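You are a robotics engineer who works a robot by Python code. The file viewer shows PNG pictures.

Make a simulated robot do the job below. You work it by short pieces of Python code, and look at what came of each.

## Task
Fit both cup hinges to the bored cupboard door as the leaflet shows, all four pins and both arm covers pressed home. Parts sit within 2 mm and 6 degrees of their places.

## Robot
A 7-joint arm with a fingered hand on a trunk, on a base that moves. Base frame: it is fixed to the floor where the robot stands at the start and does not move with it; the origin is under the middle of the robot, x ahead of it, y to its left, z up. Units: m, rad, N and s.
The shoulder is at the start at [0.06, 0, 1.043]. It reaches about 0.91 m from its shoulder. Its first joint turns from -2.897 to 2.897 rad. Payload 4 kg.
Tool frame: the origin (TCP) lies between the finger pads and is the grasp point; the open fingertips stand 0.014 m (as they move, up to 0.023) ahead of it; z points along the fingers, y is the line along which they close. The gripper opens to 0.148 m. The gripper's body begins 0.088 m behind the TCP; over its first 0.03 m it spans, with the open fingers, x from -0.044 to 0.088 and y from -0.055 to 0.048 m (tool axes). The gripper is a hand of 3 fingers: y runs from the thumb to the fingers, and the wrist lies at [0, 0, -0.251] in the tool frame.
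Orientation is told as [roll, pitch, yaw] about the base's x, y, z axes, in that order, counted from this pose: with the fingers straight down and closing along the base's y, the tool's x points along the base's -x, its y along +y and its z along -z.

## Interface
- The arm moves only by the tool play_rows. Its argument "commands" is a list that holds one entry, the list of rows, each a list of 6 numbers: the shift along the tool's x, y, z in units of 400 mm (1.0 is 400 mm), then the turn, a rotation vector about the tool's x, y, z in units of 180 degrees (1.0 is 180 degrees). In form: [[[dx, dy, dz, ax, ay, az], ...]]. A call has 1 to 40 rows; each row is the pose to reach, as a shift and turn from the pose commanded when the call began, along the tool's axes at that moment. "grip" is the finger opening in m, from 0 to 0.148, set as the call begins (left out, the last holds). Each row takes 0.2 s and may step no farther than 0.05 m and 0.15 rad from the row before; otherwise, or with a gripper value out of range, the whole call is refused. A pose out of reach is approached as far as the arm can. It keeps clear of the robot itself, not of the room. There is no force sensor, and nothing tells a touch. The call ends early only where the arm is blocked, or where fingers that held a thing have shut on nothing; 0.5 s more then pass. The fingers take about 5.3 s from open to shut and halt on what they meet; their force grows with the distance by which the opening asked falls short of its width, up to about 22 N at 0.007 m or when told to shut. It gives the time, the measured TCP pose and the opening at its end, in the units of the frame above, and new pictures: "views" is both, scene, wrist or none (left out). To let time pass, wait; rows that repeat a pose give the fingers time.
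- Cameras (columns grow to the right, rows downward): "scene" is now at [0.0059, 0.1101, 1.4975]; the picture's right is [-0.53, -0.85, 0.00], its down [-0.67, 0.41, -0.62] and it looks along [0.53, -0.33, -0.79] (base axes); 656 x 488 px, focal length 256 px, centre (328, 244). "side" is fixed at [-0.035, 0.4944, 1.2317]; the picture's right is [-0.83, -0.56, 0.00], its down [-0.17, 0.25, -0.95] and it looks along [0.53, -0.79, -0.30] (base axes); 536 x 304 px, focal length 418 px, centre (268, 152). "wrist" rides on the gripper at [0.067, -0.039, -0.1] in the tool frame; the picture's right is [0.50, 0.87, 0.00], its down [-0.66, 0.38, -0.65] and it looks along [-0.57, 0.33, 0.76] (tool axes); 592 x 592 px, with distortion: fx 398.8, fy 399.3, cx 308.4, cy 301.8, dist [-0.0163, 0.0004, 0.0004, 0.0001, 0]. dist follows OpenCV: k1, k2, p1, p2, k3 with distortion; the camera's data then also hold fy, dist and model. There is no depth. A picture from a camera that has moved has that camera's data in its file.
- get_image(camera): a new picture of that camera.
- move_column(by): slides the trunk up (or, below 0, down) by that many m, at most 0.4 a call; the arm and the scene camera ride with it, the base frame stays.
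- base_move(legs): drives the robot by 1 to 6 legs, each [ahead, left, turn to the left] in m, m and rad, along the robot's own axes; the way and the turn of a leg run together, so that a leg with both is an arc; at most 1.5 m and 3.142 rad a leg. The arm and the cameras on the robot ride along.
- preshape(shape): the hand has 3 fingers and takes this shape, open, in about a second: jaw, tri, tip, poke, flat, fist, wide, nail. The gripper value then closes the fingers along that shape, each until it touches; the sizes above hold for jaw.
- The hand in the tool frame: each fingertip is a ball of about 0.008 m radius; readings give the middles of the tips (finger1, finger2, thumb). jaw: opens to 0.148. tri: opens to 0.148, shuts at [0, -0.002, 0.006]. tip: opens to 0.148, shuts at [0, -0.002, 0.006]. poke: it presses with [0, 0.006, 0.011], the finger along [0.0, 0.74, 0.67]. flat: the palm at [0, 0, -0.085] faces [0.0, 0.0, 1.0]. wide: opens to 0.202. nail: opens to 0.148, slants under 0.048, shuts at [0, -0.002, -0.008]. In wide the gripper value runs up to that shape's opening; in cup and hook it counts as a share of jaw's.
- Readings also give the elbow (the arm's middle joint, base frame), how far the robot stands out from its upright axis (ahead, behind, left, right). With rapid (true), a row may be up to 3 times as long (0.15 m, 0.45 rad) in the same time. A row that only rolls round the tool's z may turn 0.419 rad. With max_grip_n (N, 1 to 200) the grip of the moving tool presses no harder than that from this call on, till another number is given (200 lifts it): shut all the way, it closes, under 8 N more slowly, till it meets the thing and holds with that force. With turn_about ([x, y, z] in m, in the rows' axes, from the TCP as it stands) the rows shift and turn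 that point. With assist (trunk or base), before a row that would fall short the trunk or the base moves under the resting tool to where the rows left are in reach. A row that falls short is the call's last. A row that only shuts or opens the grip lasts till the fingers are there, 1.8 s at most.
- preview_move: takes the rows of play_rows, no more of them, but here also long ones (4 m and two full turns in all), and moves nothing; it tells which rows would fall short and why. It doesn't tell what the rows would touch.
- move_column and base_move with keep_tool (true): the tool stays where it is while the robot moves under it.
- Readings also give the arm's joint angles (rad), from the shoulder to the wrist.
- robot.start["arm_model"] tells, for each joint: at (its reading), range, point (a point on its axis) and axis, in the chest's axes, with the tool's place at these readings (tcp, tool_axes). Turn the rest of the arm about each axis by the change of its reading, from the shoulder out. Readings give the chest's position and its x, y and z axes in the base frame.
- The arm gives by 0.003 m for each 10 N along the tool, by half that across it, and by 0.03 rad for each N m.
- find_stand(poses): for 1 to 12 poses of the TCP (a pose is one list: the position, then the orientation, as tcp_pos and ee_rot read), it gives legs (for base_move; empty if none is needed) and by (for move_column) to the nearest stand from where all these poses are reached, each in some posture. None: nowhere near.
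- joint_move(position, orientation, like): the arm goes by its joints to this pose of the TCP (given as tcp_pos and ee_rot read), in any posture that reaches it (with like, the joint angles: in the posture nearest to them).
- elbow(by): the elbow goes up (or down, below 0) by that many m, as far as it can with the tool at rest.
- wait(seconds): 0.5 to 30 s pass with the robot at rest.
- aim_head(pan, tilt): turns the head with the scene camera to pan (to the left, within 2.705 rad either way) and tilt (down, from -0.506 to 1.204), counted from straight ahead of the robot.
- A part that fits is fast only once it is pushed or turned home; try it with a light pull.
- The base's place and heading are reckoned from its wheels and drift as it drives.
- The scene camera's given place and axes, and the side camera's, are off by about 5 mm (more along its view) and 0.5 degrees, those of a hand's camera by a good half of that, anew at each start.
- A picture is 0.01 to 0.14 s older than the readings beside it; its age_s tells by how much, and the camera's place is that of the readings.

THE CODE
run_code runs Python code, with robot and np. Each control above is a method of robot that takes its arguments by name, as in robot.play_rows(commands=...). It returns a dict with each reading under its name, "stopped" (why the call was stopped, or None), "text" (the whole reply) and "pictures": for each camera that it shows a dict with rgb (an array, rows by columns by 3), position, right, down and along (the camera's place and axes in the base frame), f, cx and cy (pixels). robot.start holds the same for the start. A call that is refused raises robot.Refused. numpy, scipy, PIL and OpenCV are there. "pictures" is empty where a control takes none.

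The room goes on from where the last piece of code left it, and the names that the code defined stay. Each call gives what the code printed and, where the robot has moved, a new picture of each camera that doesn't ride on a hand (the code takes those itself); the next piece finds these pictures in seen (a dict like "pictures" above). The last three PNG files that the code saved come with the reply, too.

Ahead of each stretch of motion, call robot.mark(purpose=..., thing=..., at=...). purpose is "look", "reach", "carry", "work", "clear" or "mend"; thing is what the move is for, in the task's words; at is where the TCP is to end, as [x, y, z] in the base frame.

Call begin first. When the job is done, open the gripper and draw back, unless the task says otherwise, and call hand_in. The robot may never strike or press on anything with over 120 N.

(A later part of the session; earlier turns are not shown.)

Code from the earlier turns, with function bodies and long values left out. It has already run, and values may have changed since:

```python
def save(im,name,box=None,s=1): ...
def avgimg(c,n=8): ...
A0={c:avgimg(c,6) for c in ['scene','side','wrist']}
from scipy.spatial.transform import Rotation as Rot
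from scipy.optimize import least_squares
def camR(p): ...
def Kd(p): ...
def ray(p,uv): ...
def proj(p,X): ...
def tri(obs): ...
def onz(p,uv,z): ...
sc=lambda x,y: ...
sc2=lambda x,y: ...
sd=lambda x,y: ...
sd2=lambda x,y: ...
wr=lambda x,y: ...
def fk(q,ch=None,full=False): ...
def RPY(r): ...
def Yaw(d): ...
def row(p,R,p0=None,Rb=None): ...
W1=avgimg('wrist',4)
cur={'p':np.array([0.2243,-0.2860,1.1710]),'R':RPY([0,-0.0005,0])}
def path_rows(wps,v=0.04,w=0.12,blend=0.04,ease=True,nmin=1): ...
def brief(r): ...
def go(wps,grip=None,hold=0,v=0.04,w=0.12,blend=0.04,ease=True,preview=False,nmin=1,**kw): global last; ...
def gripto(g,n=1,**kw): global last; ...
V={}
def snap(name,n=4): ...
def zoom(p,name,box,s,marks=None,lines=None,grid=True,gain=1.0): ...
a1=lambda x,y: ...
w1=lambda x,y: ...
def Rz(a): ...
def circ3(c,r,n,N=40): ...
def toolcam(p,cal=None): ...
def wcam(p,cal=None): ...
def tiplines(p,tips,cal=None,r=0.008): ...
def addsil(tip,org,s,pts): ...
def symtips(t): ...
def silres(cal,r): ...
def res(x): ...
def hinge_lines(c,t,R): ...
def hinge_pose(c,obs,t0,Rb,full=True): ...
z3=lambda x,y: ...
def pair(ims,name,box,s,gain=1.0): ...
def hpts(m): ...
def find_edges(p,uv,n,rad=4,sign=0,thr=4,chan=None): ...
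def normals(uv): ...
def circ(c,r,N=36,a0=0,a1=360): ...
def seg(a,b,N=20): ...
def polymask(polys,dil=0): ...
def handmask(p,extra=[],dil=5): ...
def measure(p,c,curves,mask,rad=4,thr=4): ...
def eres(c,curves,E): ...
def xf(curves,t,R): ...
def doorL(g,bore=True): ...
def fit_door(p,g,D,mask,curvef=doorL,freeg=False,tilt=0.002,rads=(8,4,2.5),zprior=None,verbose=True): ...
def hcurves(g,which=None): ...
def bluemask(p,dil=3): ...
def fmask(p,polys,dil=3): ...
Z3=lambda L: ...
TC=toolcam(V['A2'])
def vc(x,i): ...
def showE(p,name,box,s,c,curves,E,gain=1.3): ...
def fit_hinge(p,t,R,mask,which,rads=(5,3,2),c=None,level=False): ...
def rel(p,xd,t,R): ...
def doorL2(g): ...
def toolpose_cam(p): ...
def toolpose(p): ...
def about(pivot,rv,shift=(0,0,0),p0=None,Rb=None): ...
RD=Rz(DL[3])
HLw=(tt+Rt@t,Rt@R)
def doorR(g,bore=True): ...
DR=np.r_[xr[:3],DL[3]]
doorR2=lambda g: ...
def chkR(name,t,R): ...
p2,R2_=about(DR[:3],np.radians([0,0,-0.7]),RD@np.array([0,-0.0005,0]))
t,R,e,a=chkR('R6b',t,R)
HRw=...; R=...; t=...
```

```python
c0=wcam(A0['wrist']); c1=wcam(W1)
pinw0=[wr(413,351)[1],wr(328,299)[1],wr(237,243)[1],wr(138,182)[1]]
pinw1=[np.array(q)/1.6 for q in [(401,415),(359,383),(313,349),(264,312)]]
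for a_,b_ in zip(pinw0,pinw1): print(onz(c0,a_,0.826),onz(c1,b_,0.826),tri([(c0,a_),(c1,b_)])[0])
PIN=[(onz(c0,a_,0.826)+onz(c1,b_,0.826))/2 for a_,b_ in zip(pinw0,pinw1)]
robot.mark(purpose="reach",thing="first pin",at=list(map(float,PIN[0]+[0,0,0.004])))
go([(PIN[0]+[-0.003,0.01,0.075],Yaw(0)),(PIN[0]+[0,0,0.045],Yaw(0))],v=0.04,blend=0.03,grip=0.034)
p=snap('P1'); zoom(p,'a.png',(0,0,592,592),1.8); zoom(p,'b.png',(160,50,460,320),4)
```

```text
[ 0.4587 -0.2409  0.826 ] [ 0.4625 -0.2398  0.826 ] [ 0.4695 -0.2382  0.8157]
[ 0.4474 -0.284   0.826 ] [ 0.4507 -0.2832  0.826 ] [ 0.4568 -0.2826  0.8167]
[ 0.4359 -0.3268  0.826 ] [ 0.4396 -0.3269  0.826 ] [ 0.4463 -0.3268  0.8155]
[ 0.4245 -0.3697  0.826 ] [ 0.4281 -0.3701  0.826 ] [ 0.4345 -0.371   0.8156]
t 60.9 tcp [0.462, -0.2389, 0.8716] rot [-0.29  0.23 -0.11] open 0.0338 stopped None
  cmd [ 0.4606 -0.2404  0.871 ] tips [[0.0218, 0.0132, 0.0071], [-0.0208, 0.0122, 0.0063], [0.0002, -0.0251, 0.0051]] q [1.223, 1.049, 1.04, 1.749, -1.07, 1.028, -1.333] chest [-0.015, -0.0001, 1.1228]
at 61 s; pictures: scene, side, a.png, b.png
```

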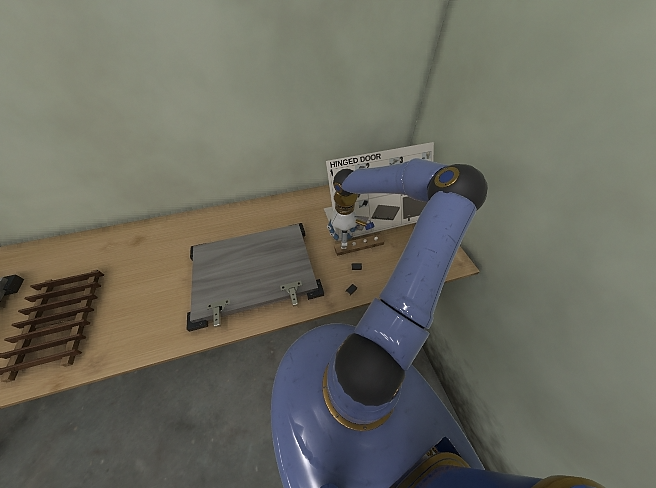

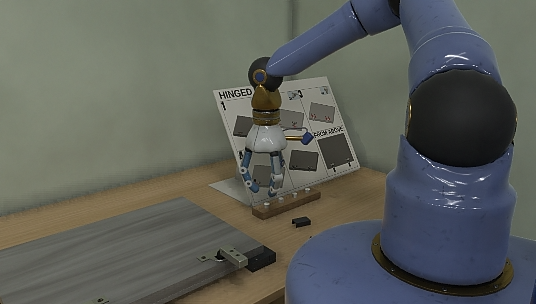

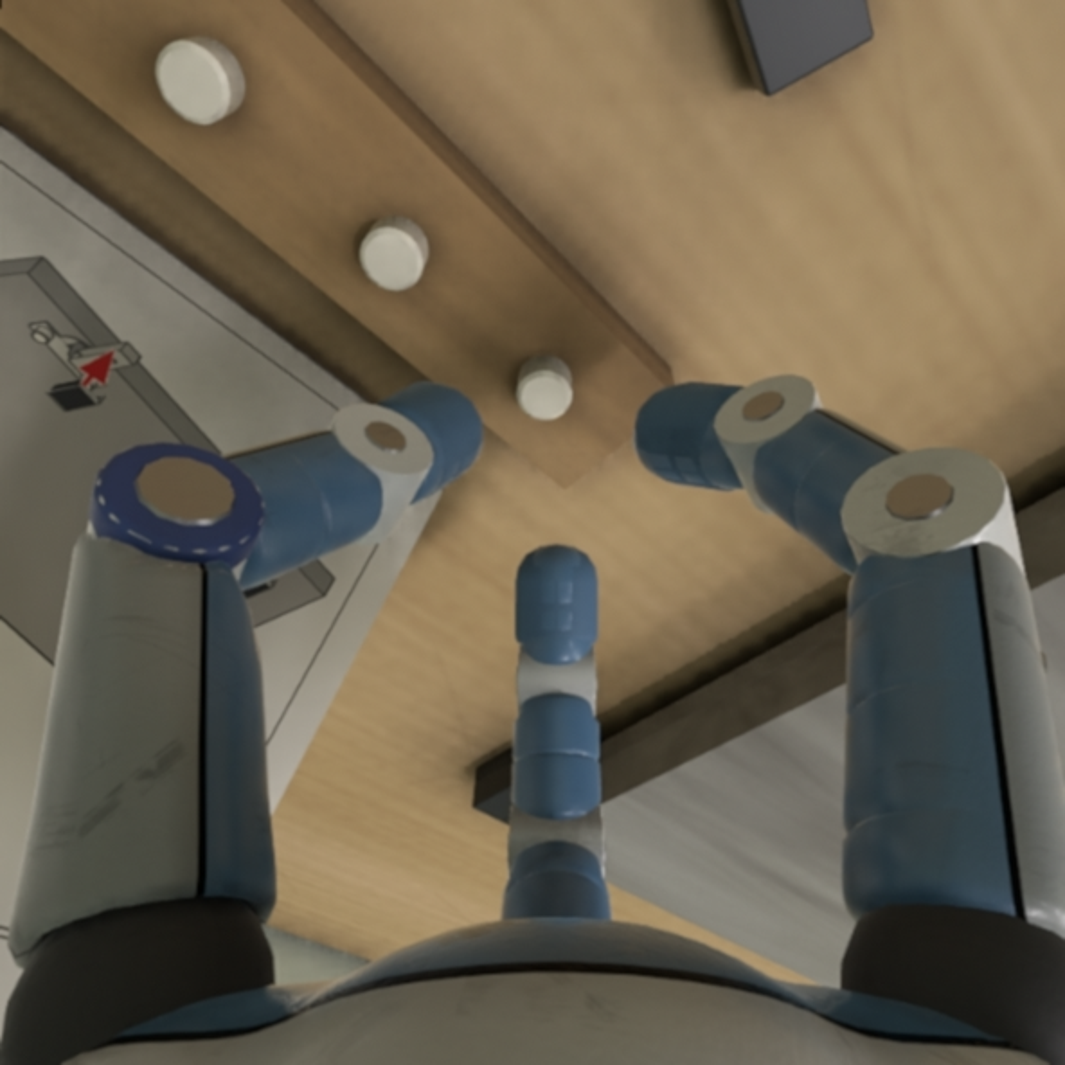

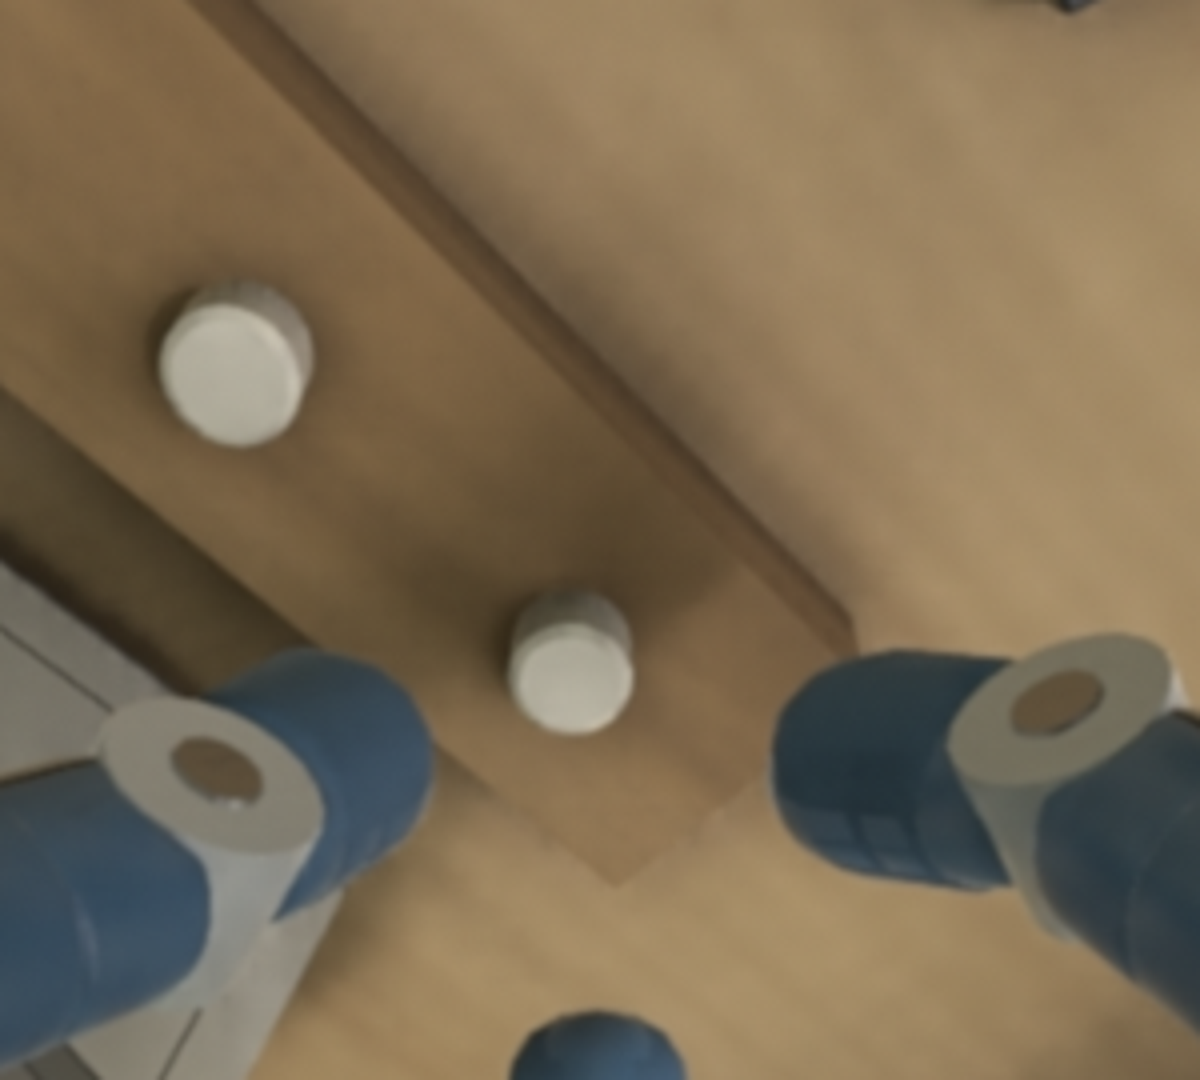

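```python
c=wcam(p)
pp=[np.array([160+572/4,50+679/4]),np.array([160+233/4,50+375/4]),np.array([192,83])/1.8]
sds=[sd(983,218),sd(1054,193),sd(1123,169)]
for i in range(3): print(tri([(c,pp[i]),(c1,pinw1[i])]),tri([(c,pp[i]),(c0,pinw0[i])])[0],tri([(c,pp[i]),sds[i]])[0])
print('rack corner',tri([(c,np.array([160+617/4,50+886/4])),sd(912,238)]), 'hole',tri([(wcam(V['R1']),proj(wcam(V['R1']),DR[:3])[0]),sd(746,478)])[0])
def pincurves(r,h,az):
    # head: top-rim silhouette on the far side, bottom rim on the near side; az = azimuth of the view direction
    return {'top':circ([0,0,-0.0003],r-0.0002,18,az-80,az+90),'bot':circ([0,0,-h],r-0.0001,14,az+110,az+260)}
def azim(c,X): d=X-c['position']; return np.degrees(np.arctan2(d[1],d[0]))
z0=0.826
x=np.r_[0.0065,0.007,np.concatenate([onz(c,q,z0)[:2] for q in pp])]
mk=lambda x,i:xf(pincurves(x[0],x[1],azim(c,PIN[i])),np.r_[x[2+2*i:4+2*i],z0],np.eye(3))
for rad in(4,2):
    Es=[measure(p,c,{k:(v,{'chan':[-0.6,0,1],'thr':1.5}) for k,v in mk(x,i).items()},None,rad) for i in range(3)]
    s=least_squares(lambda x:np.concatenate([eres(c,mk(x,i),Es[i]) for i in range(3)])/0.3,x,loss='soft_l1',x_scale=1e-3);x=s.x
print(x*1000,np.median(abs(s.fun))*.3)
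zoom(p,'a.png',(0,130,150,280),7,gain=1.5); zoom(p,'b.png',(70,0,340,250),4,lines=[proj(c,v) for i in range(3) for v in mk(x,i).values()])
zoom(avgimg('side',6),'c.png',(240,165,325,225),14,gain=1.3)
```

```text
(array([ 0.4664, -0.2386,  0.8205]), [array([-0.3, -0.4]), array([0.1, 0.1])]) [ 0.4677 -0.2383  0.8176] [ 0.4641 -0.2395  0.8232]
(array([ 0.4536, -0.283 ,  0.8217]), [array([ 0.5, -0. ]), array([-0.1,  0. ])]) [ 0.455  -0.2832  0.8185] [ 0.4527 -0.2834  0.8222]
(array([ 0.4411, -0.327 ,  0.8239]), [array([ 0.6, -0.2]), array([-0.1,  0.1])]) [ 0.442  -0.3274  0.8205] [ 0.4413 -0.3284  0.8212]
rack corner (array([ 0.49  , -0.2184,  0.8149]), [array([ 0.5, -2.8]), array([-0.5, -0.4])]) hole [0.3998 0.0036 0.8313]
[   6.6644    7.9441  464.0228 -239.7027  452.3989 -283.0114  440.6688 -326.318 ] 0.15261975482436552
at 61 s; pictures: a.png, b.png, c.png
```

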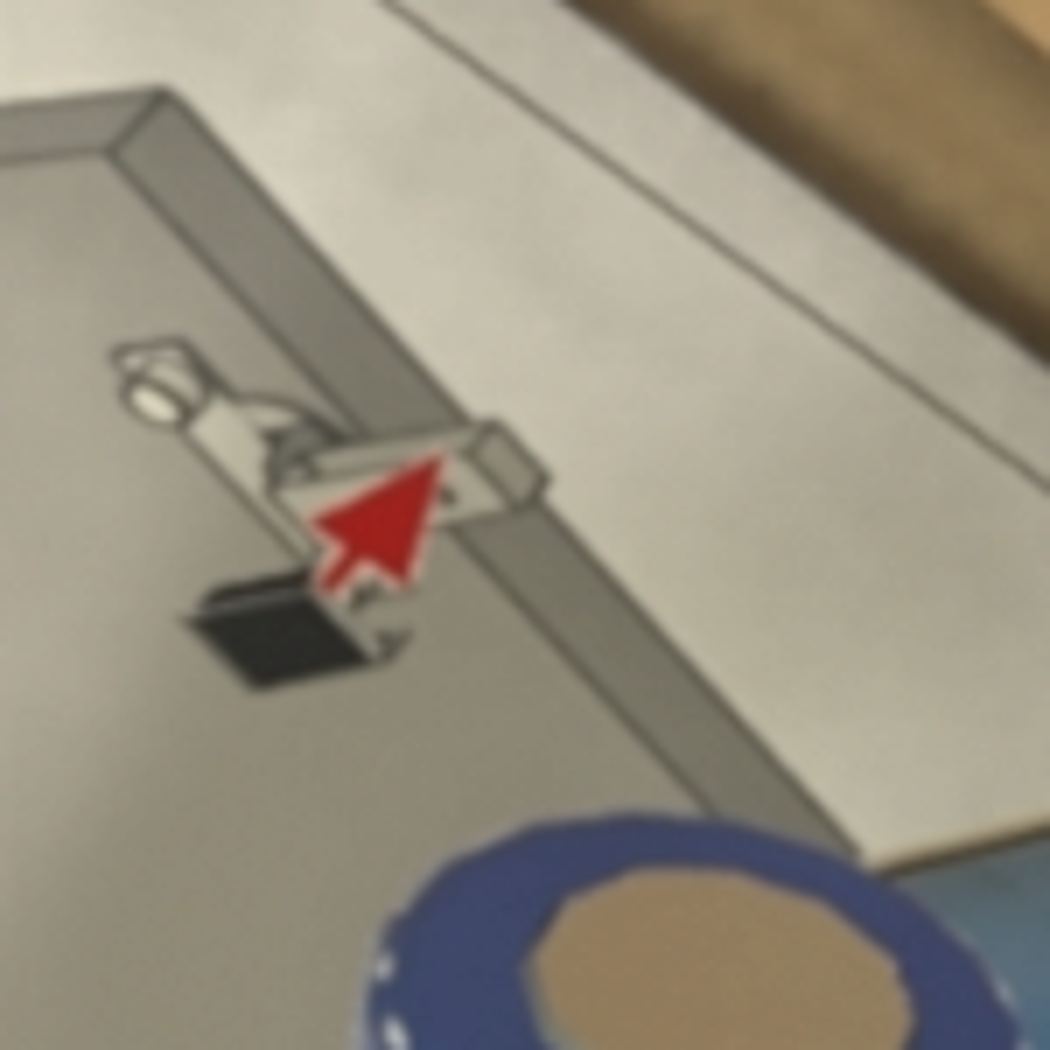

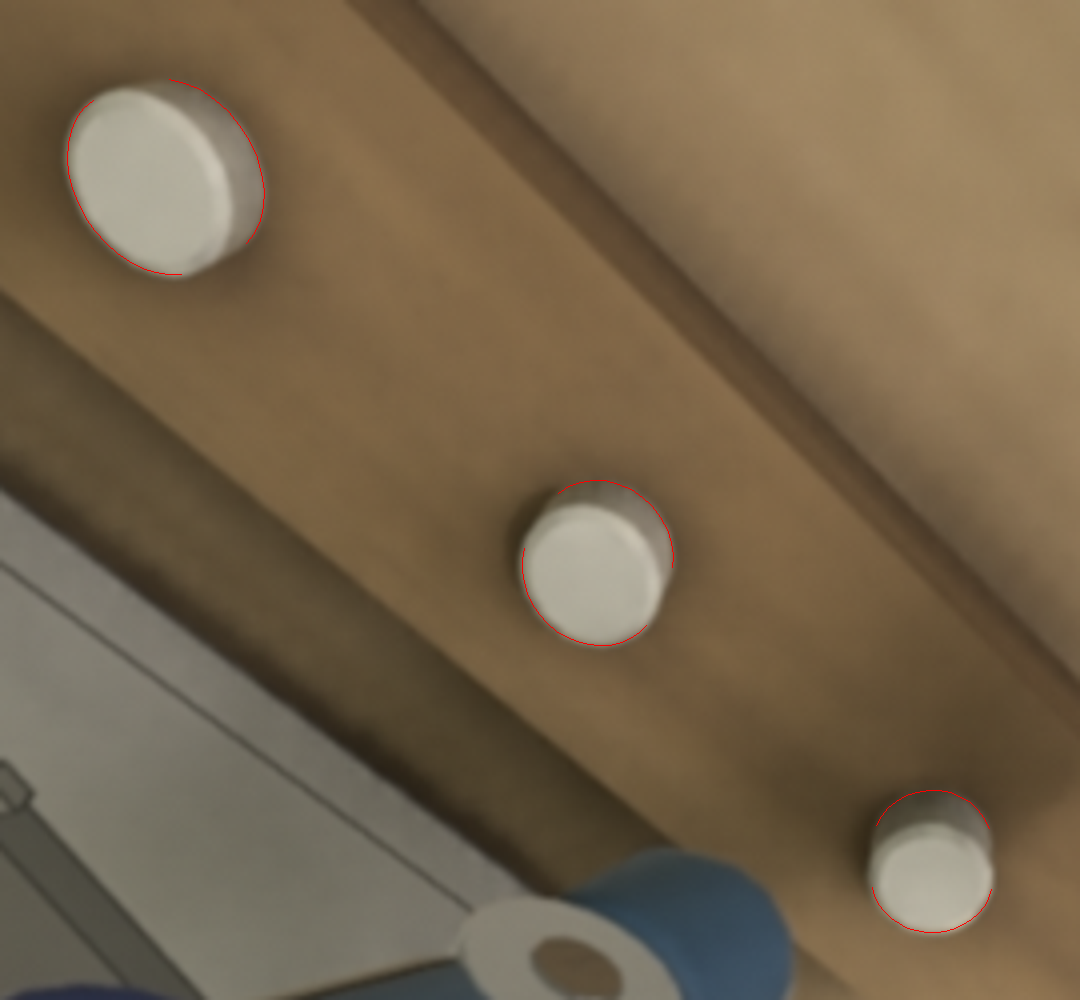

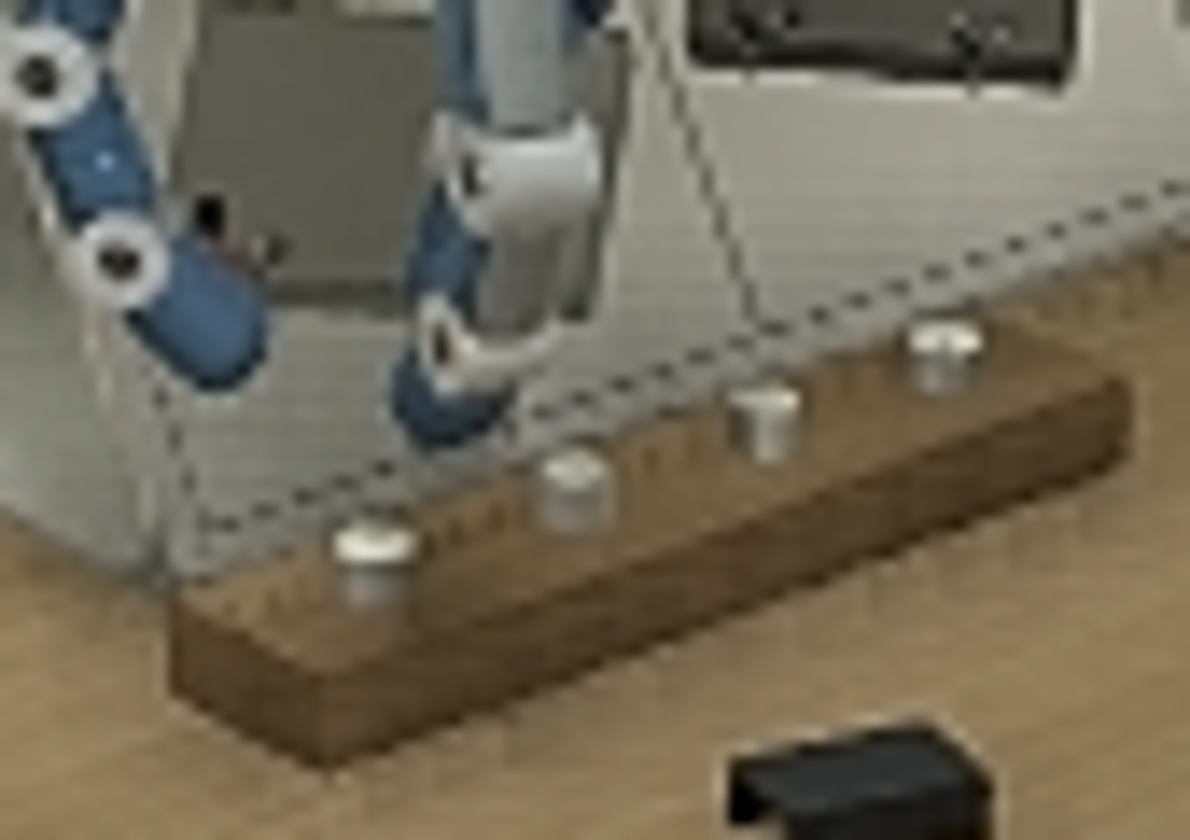

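```python
ZP=0.8256
PIN=[c['position']+(np.r_[x[2+2*i:4+2*i],z0]-c['position'])*(c['position'][2]-ZP)/(c['position'][2]-z0) for i in range(3)]
PIN.append(PIN[2]+(PIN[2]-PIN[0])/2); print(PIN)
tt,Rt=toolpose(p); print(tt)
tgt=PIN[0]+[0,0,0.0055]
go([(cur['p']+tgt-tt,cur['R'])],v=0.015,grip=0.027)
p=snap('P2'); c=wcam(p); print(toolpose(p)[0])
def pinlines(c,t,R=np.eye(3),L=0.014):
    return [proj(c,t+X@R.T) for X in (circ([0,0,0],.0065),circ([0,0,-.008],.0065))]
zoom(p,'a.png',(190,170,430,390),4.5,lines=pinlines(c,PIN[0]))
```

```text
[array([ 0.4642, -0.2396,  0.8256]), array([ 0.4526, -0.283 ,  0.8256]), array([ 0.4408, -0.3264,  0.8256]), array([ 0.4291, -0.3699,  0.8256])]
[ 0.4616 -0.2377  0.8705]
t 62.2 tcp [0.4635, -0.2421, 0.8332] rot [-0.29  0.11 -0.11] open 0.0256 stopped None
  cmd [ 0.4632 -0.2423  0.8316] tips [[0.0175, 0.0102, 0.0051], [-0.017, 0.01, 0.0053], [-0.0003, -0.0202, 0.0052]] q [1.185, 1.112, 0.969, 1.723, -1.121, 0.969, -1.318] chest [-0.0153, 0.0001, 1.1229]
[ 0.4641 -0.2418  0.8319]
at 62 s; pictures: scene, side, a.png
```

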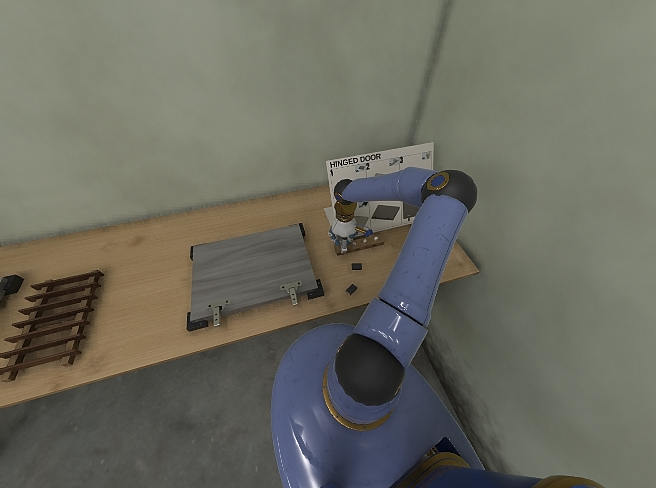

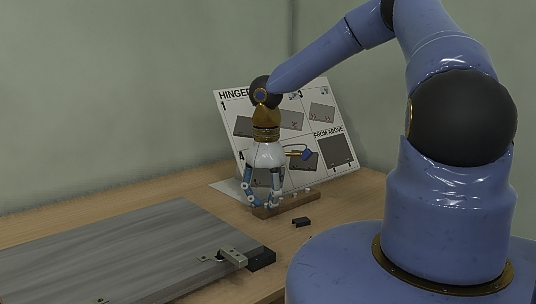

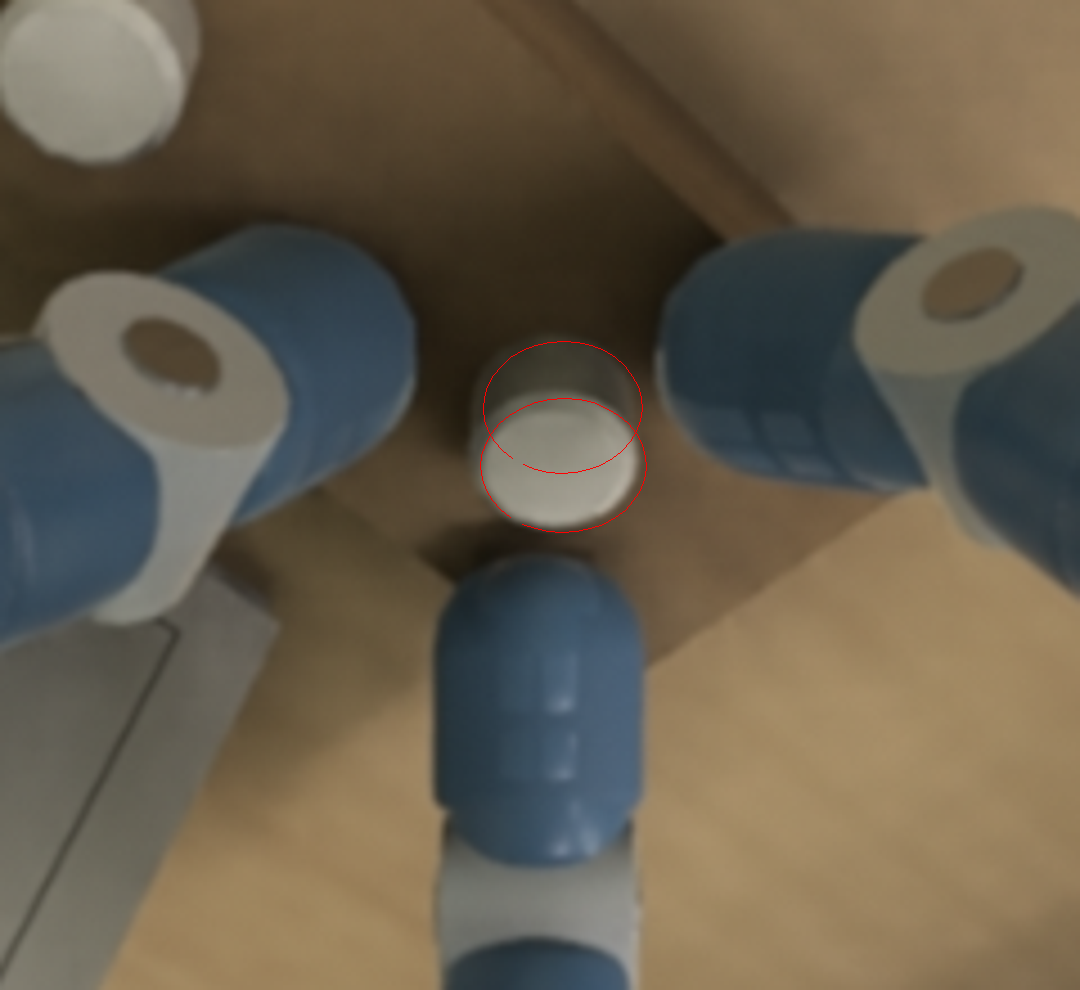

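```python
def fit_pin(p,t,mask=None,zfix=None,rads=(5,2),c=None,up=None):
    # pin head top centre in the tool frame, axis along the world's vertical
    tt,Rt=toolpose(p); c=wcam(p); X=tt+Rt@t
    mk=lambda x:{k:(v,{'chan':[-0.3,0.8,0.5],'thr':1.0}) for k,v in xf(pincurves(0.00667,0.0079,azim(c,X)),x,np.eye(3)).items()}
    for rad in rads:
        E=measure(p,c,mk(X),mask,rad)
        s=least_squares(lambda x:np.r_[eres(c,mk(x),E)/0.3,0 if zfix is None else (x[2]-zfix)/0.0001],X,loss='soft_l1',x_scale=1e-3);X=s.x
    print('pin world',X,'tool',Rt.T@(X-tt)*1000,'mad',np.median(abs(s.fun)).round(2),{k:int(e[2].sum()) for k,e in E.items()}); return X,Rt.T@(X-tt)
X,tp=fit_pin(p,np.array([0,0.0015,0.0063])); X,tp=fit_pin(p,np.array([0,0.0015,0.0063]),zfix=ZP)
go([(cur['p']+cur['R']@np.array([tp[0],tp[1],0.0003]),cur['R'])],grip=0.0,max_grip_n=8)
gripto(0.0,3)
p=snap('P3'); zoom(p,'a.png',(190,170,430,390),4.5,gain=1.3)
```

```text
pin world [ 0.4639 -0.2406  0.8261] tool [0.219  1.2329 5.7645] mad 0.5 {'top': 18, 'bot': 14}
pin world [ 0.4641 -0.2404  0.8256] tool [-0.0556  1.4179  6.2369] mad 0.65 {'top': 18, 'bot': 14}
t 62.9 tcp [0.4648, -0.2408, 0.8336] rot [-0.23  0.   -0.11] open 0.0086 stopped None
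  cmd [ 0.4633 -0.2409  0.8313] tips [[0.012, 0.0064, 0.0057], [-0.0124, 0.0072, 0.0053], [0.0, -0.0132, 0.0066]] q [1.183, 1.108, 0.97, 1.726, -1.122, 0.967, -1.314] chest [-0.0155, 0.0001, 1.1229]
t 63.6 tcp [0.4636, -0.2412, 0.8323] rot [-0.4   0.11 -0.06] open 0.0084 stopped None
  cmd [ 0.4633 -0.2409  0.8313] tips [[0.01, 0.0062, 0.0064], [-0.0102, 0.0061, 0.006], [-0.0002, -0.0107, 0.006]] q [1.182, 1.11, 0.969, 1.724, -1.122, 0.969, -1.314] chest [-0.0155, -0.0, 1.1228]
at 64 s; pictures: scene, side, a.png
```

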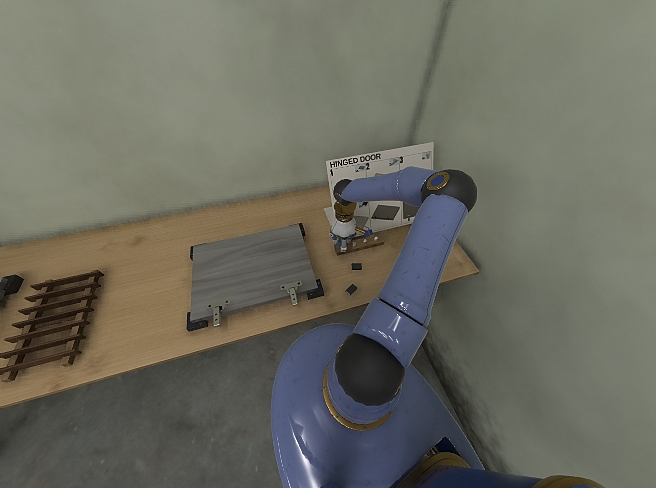

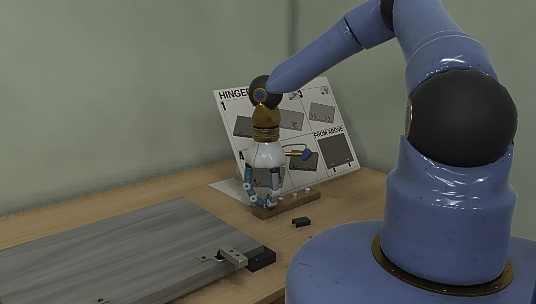

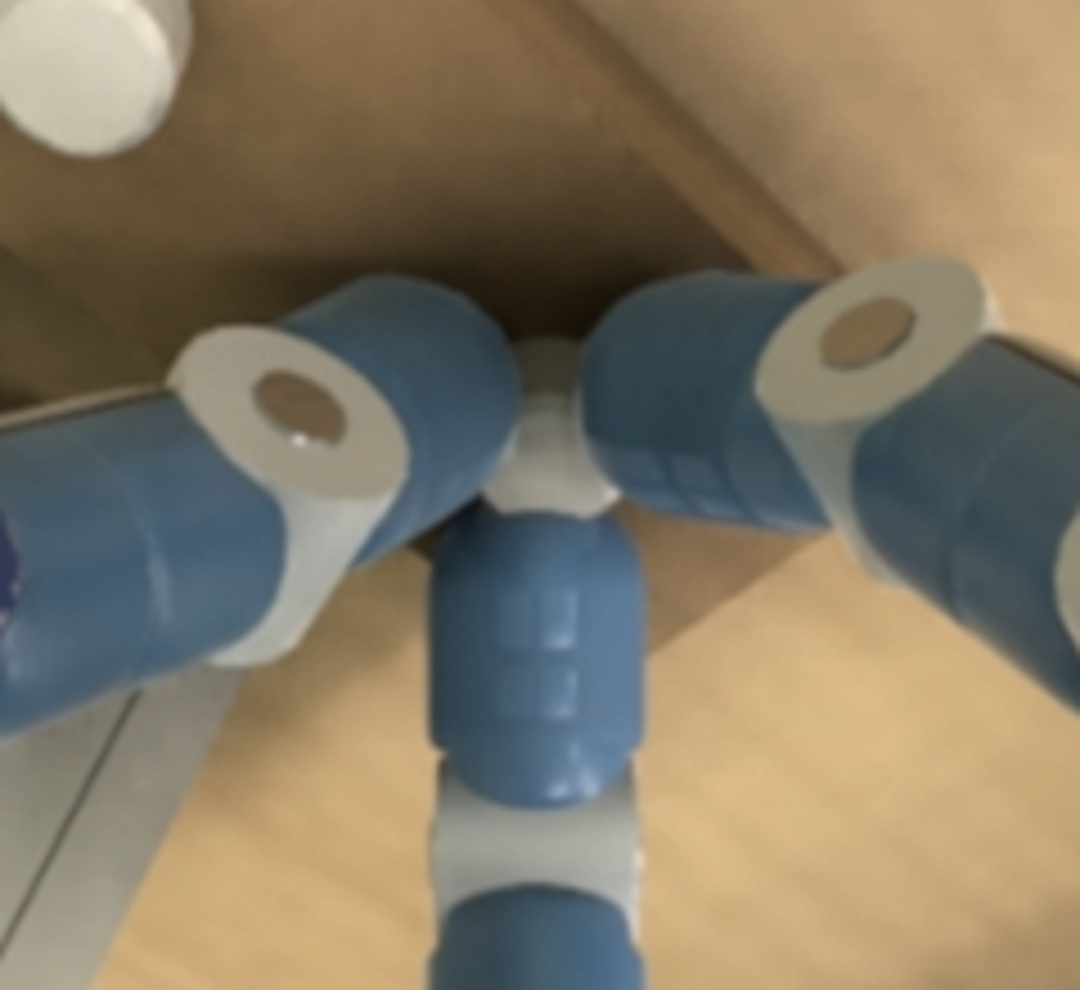

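```python
robot.mark(purpose="carry",thing="first pin to the right hinge's left hole",at=[0.4166,0.0253,0.85])
go([(cur['p']+[0,0,0.009],cur['R'])],v=0.004,ease=False)
p=snap('P4'); zoom(p,'a.png',(190,170,430,390),4.5,gain=1.3)
```

```text
t 64.5 tcp [0.4627, -0.2424, 0.8389] rot [-0.29  0.23 -0.06] open 0.0083 stopped None
  cmd [ 0.4633 -0.2409  0.8403] tips [[0.0101, 0.007, 0.006], [-0.0102, 0.0061, 0.006], [-0.0002, -0.0107, 0.006]] q [1.192, 1.096, 0.977, 1.73, -1.108, 0.976, -1.323] chest [-0.0151, -0.0, 1.1228]
at 65 s; pictures: scene, side, a.png
```

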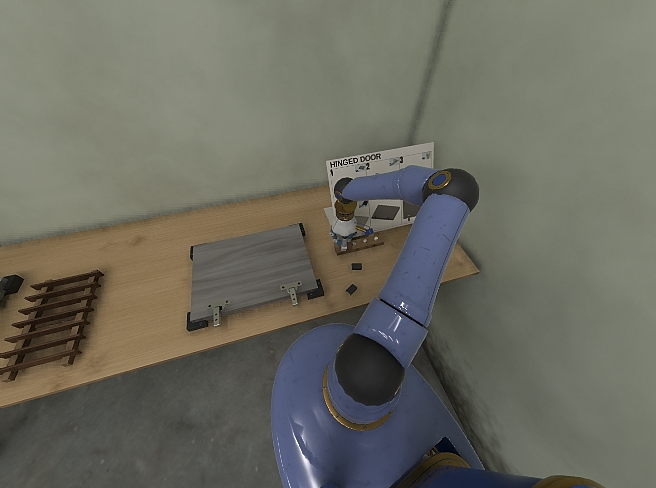

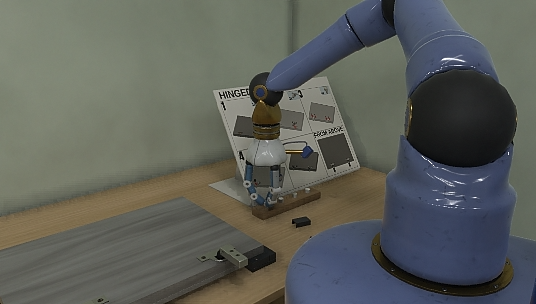

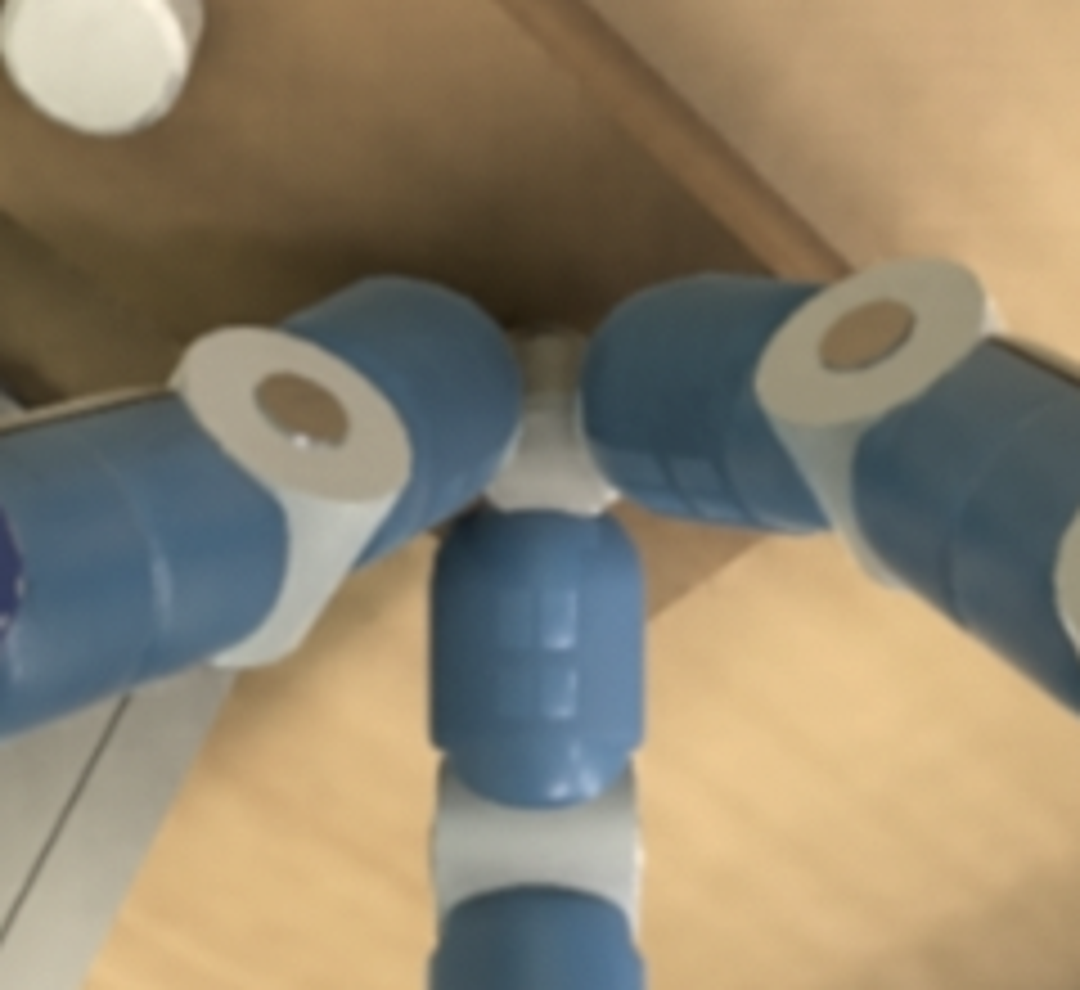

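```python
go([(cur['p']+[0,0,0.022],cur['R'])],v=0.006,ease=False)
p=snap('P5'); zoom(p,'a.png',(250,190,370,310),9,gain=1.4)
zoom(avgimg('side',6),'c.png',(235,160,305,220),16,gain=1.3)
```

```text
t 65.8 tcp [0.4643, -0.2422, 0.8613] rot [-0.29  0.23 -0.06] open 0.0083 stopped None
  cmd [ 0.4633 -0.2409  0.8623] tips [[0.0101, 0.007, 0.006], [-0.0102, 0.0061, 0.006], [-0.0002, -0.0107, 0.006]] q [1.213, 1.072, 1.025, 1.73, -1.084, 1.021, -1.335] chest [-0.0149, -0.0001, 1.1224]
at 66 s; pictures: scene, side, a.png, c.png
```

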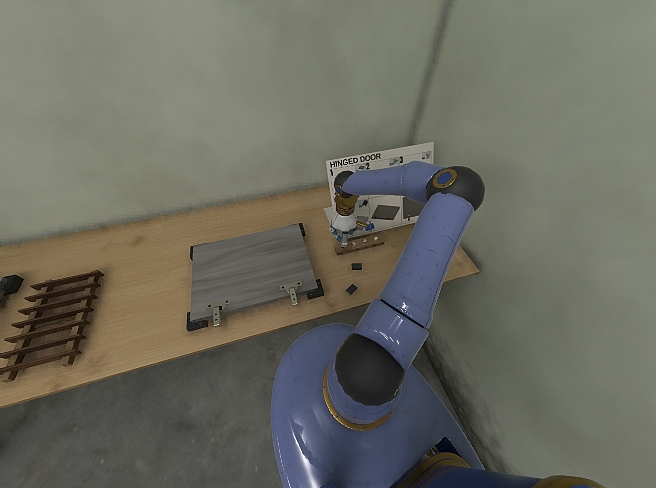

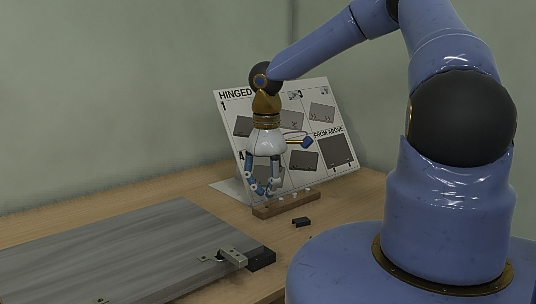

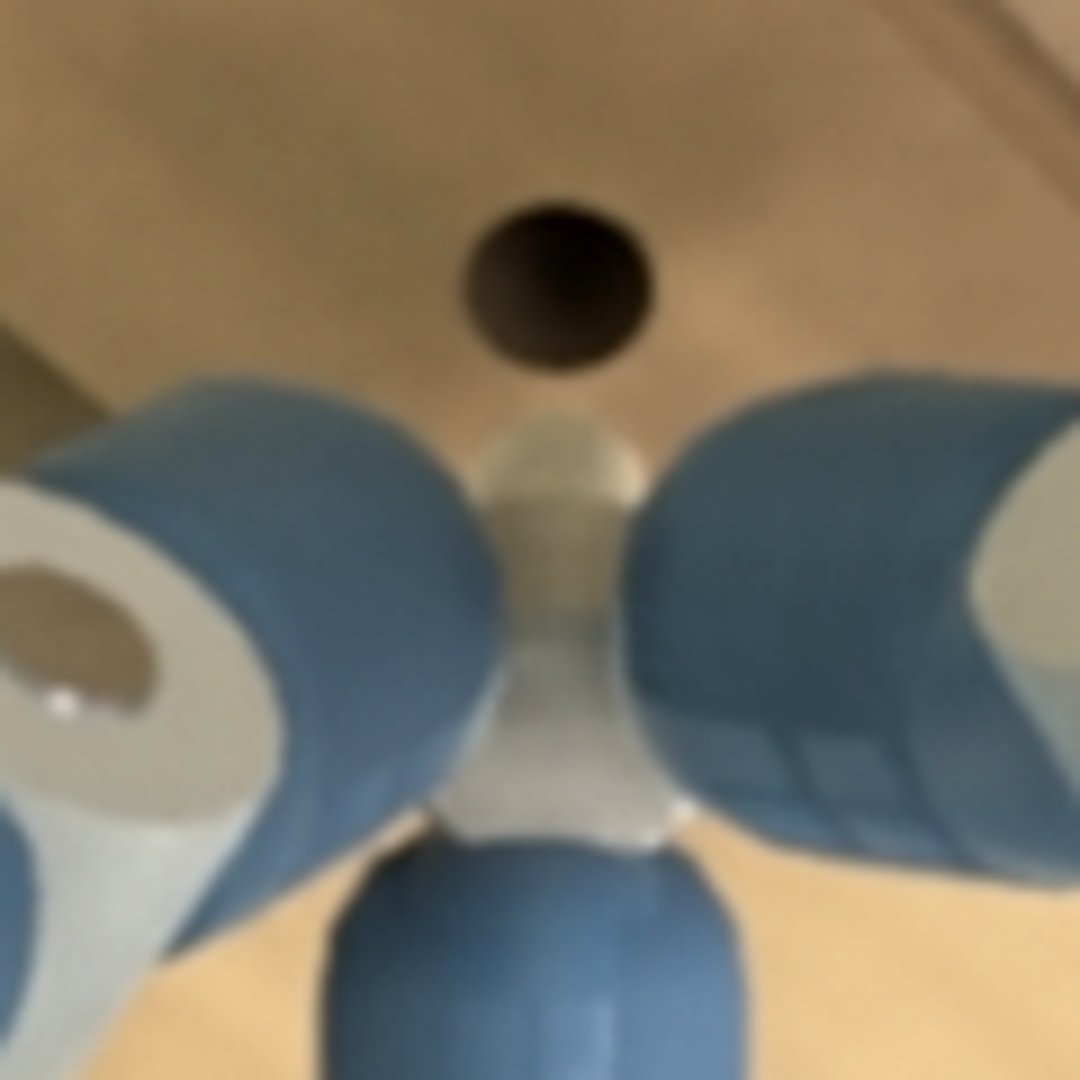

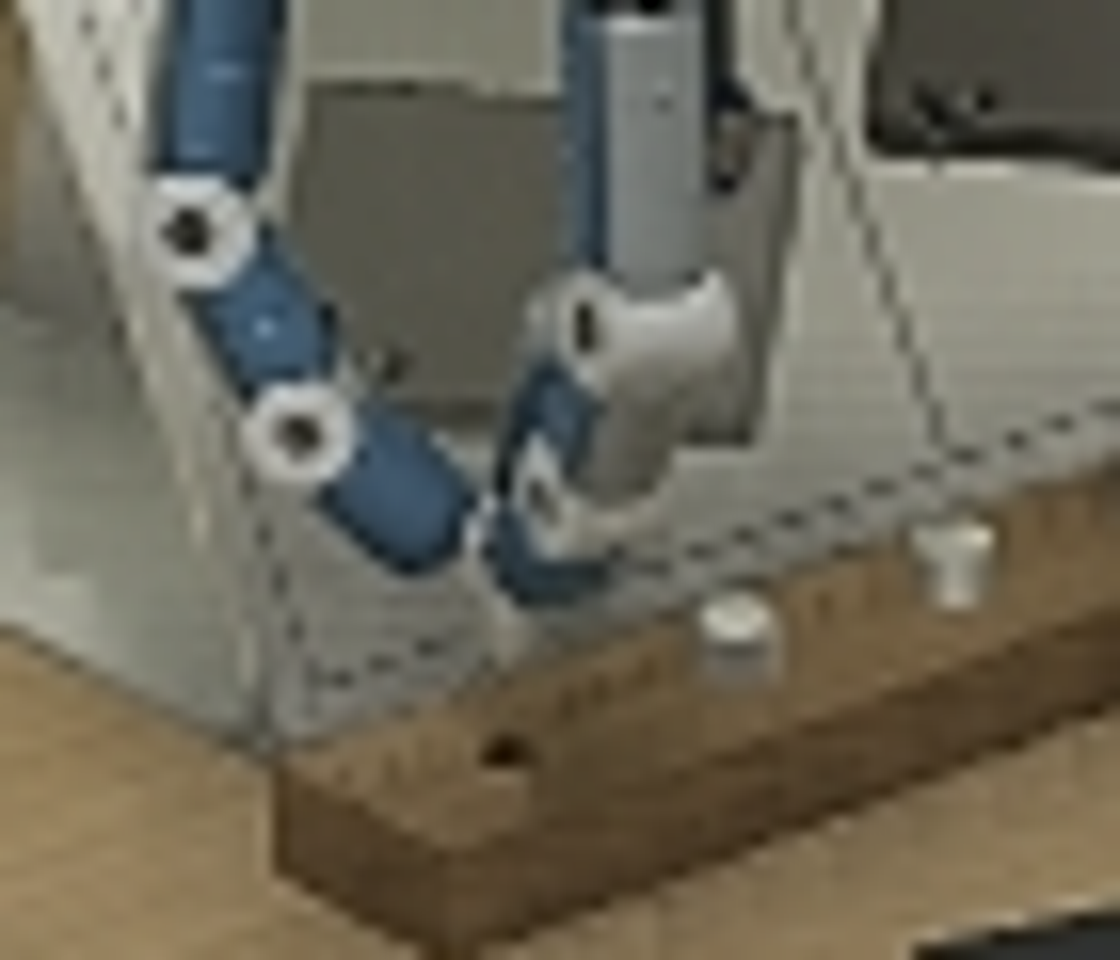

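```python
def fit_hole(p,X,mask=None,r=0.004,rads=(7,4,2)):
    tt,Rt=toolpose(p); c=wcam(p); x=np.r_[X[:2],r]
    mk=lambda x:{'h':(circ([x[0],x[1],X[2]],x[2],28),{'chan':[1,0,0],'thr':5})}
    for rad in rads:
        E=measure(p,c,mk(x),mask,rad)
        s=least_squares(lambda x:np.r_[eres(c,mk(x),E)/0.3,(x[2]-r)/0.0003],x,loss='soft_l1',x_scale=1e-3);x=s.x
    Xw=np.r_[x[:2],X[2]]
    print('hole world',Xw,'r',round(x[2]*1000,2),'tool',Rt.T@(Xw-tt)*1000,'mad',np.median(abs(s.fun)).round(2),int(E['h'][2].sum())); return Xw,Xw-tt,[proj(c,mk(x)['h'][0])]
fit_hole(p,PIN[0]-[0,0,0.008])
for z in (0.024,0.026,0.028,0.030): print(z,onz(TC,np.array([250+556/9,190+402/9]),z))
ZF=0.8355
HOLE={'RL':np.r_[(HRw[0]+RD@np.array([-.0095,-.026,0]))[:2],ZF],'RR':np.r_[(HRw[0]+RD@np.array([-.0095,.026,0]))[:2],ZF],
      'LL':np.r_[(HLw[0]+RD@np.array([-.0095,-.026,0]))[:2],ZF],'LR':np.r_[(HLw[0]+RD@np.array([-.0095,.026,0]))[:2],ZF]}
H=HOLE['RL']
go([(cur['p']+[-0.003,0.02,0.03],Yaw(0)),(H+[0.002,-0.01,0.058],Yaw(0)),(H+[0,0,0.044],Yaw(0))],v=0.035,blend=0.02)
p=snap('P6'); Xw,d,L=fit_hole(p,H,fmask(p,[],1)); zoom(p,'a.png',(190,130,430,350),4.5,gain=1.2,lines=L)
```

```text
hole world [ 0.4647 -0.2398  0.8176] r 4.39 tool [-0.6806  1.5427 42.8997] mad 0.14 28
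0.024 [ 0.0038 -0.0013  0.024 ]
0.026 [ 0.0028 -0.0007  0.026 ]
0.028 [ 0.0018 -0.0001  0.028 ]
0.03 [0.0007 0.0005 0.03  ]
t 68.2 tcp [0.4187, 0.0244, 0.8787] rot [-0.34  0.23 -0.11] open 0.0077 stopped None
  cmd [0.4167 0.0253 0.8795] tips [[0.0102, 0.0062, 0.0056], [-0.0097, 0.0058, 0.0058], [-0.0002, -0.0107, 0.006]] q [0.799, 0.857, 1.082, 2.162, -1.094, 0.857, -0.574] chest [-0.0154, 0.0006, 1.1233]
hole world [0.4164 0.0249 0.8355] r 4.12 tool [ 1.921  -0.6025 42.9596] mad 0.22 28
at 68 s; pictures: scene, side, a.png
```

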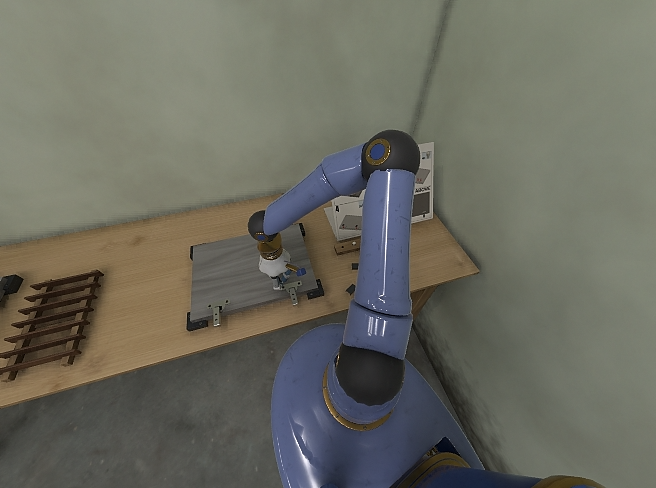

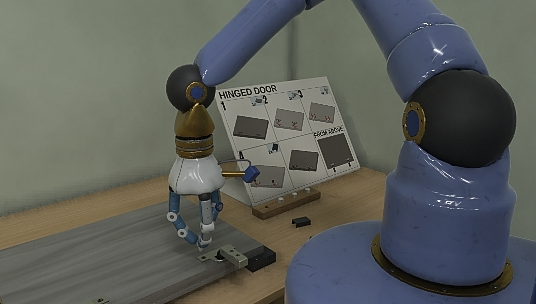

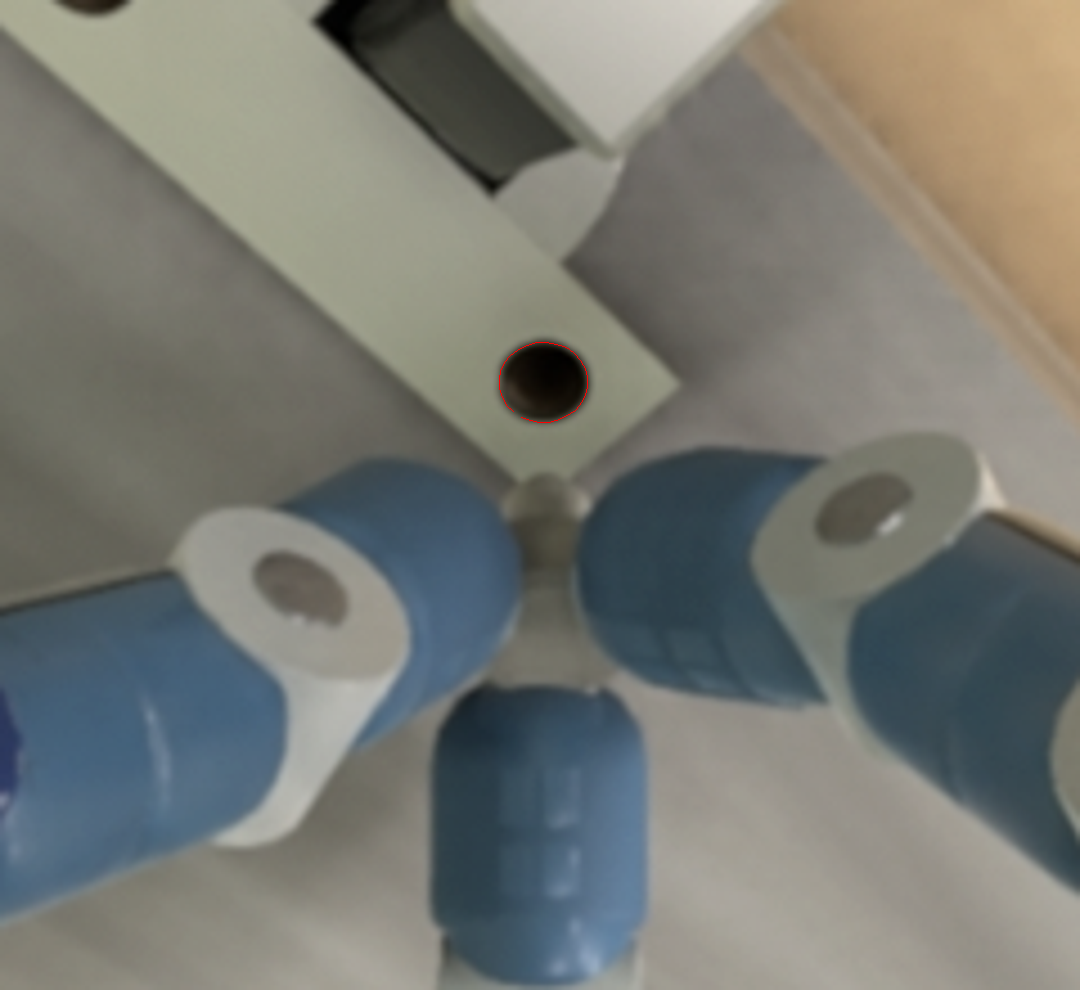

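```python
go([(cur['p']+cur['R']@np.array([0.0021,-0.0014,0.011]),cur['R'])],v=0.006,ease=False)
p=snap('P7'); pm=polymask([[(300,240),(305,233),(318,233),(323,240),(323,290),(300,290)]],1)
Xw,d,L=fit_hole(p,Xw,fmask(p,[],1)|pm,r=0.00412,rads=(4,2)); zoom(p,'a.png',(250,190,370,310),9,gain=1.3,lines=L)
zoom(avgimg('side',6),'c.png',(175,215,245,275),16,gain=1.3)
```

```text
t 69.1 tcp [0.415, 0.0216, 0.8656] rot [-0.34  0.17 -0.06] open 0.0077 stopped None
  cmd [0.4146 0.0239 0.8685] tips [[0.0102, 0.0062, 0.0056], [-0.0097, 0.0058, 0.0058], [-0.0002, -0.0107, 0.006]] q [0.792, 0.869, 1.049, 2.178, -1.127, 0.829, -0.555] chest [-0.0153, 0.0005, 1.1233]
hole world [0.4164 0.0249 0.8355] r 4.12 tool [-2.4024  2.6538 30.1565] mad 0.0 0
at 69 s; pictures: scene, side, a.png, c.png
```

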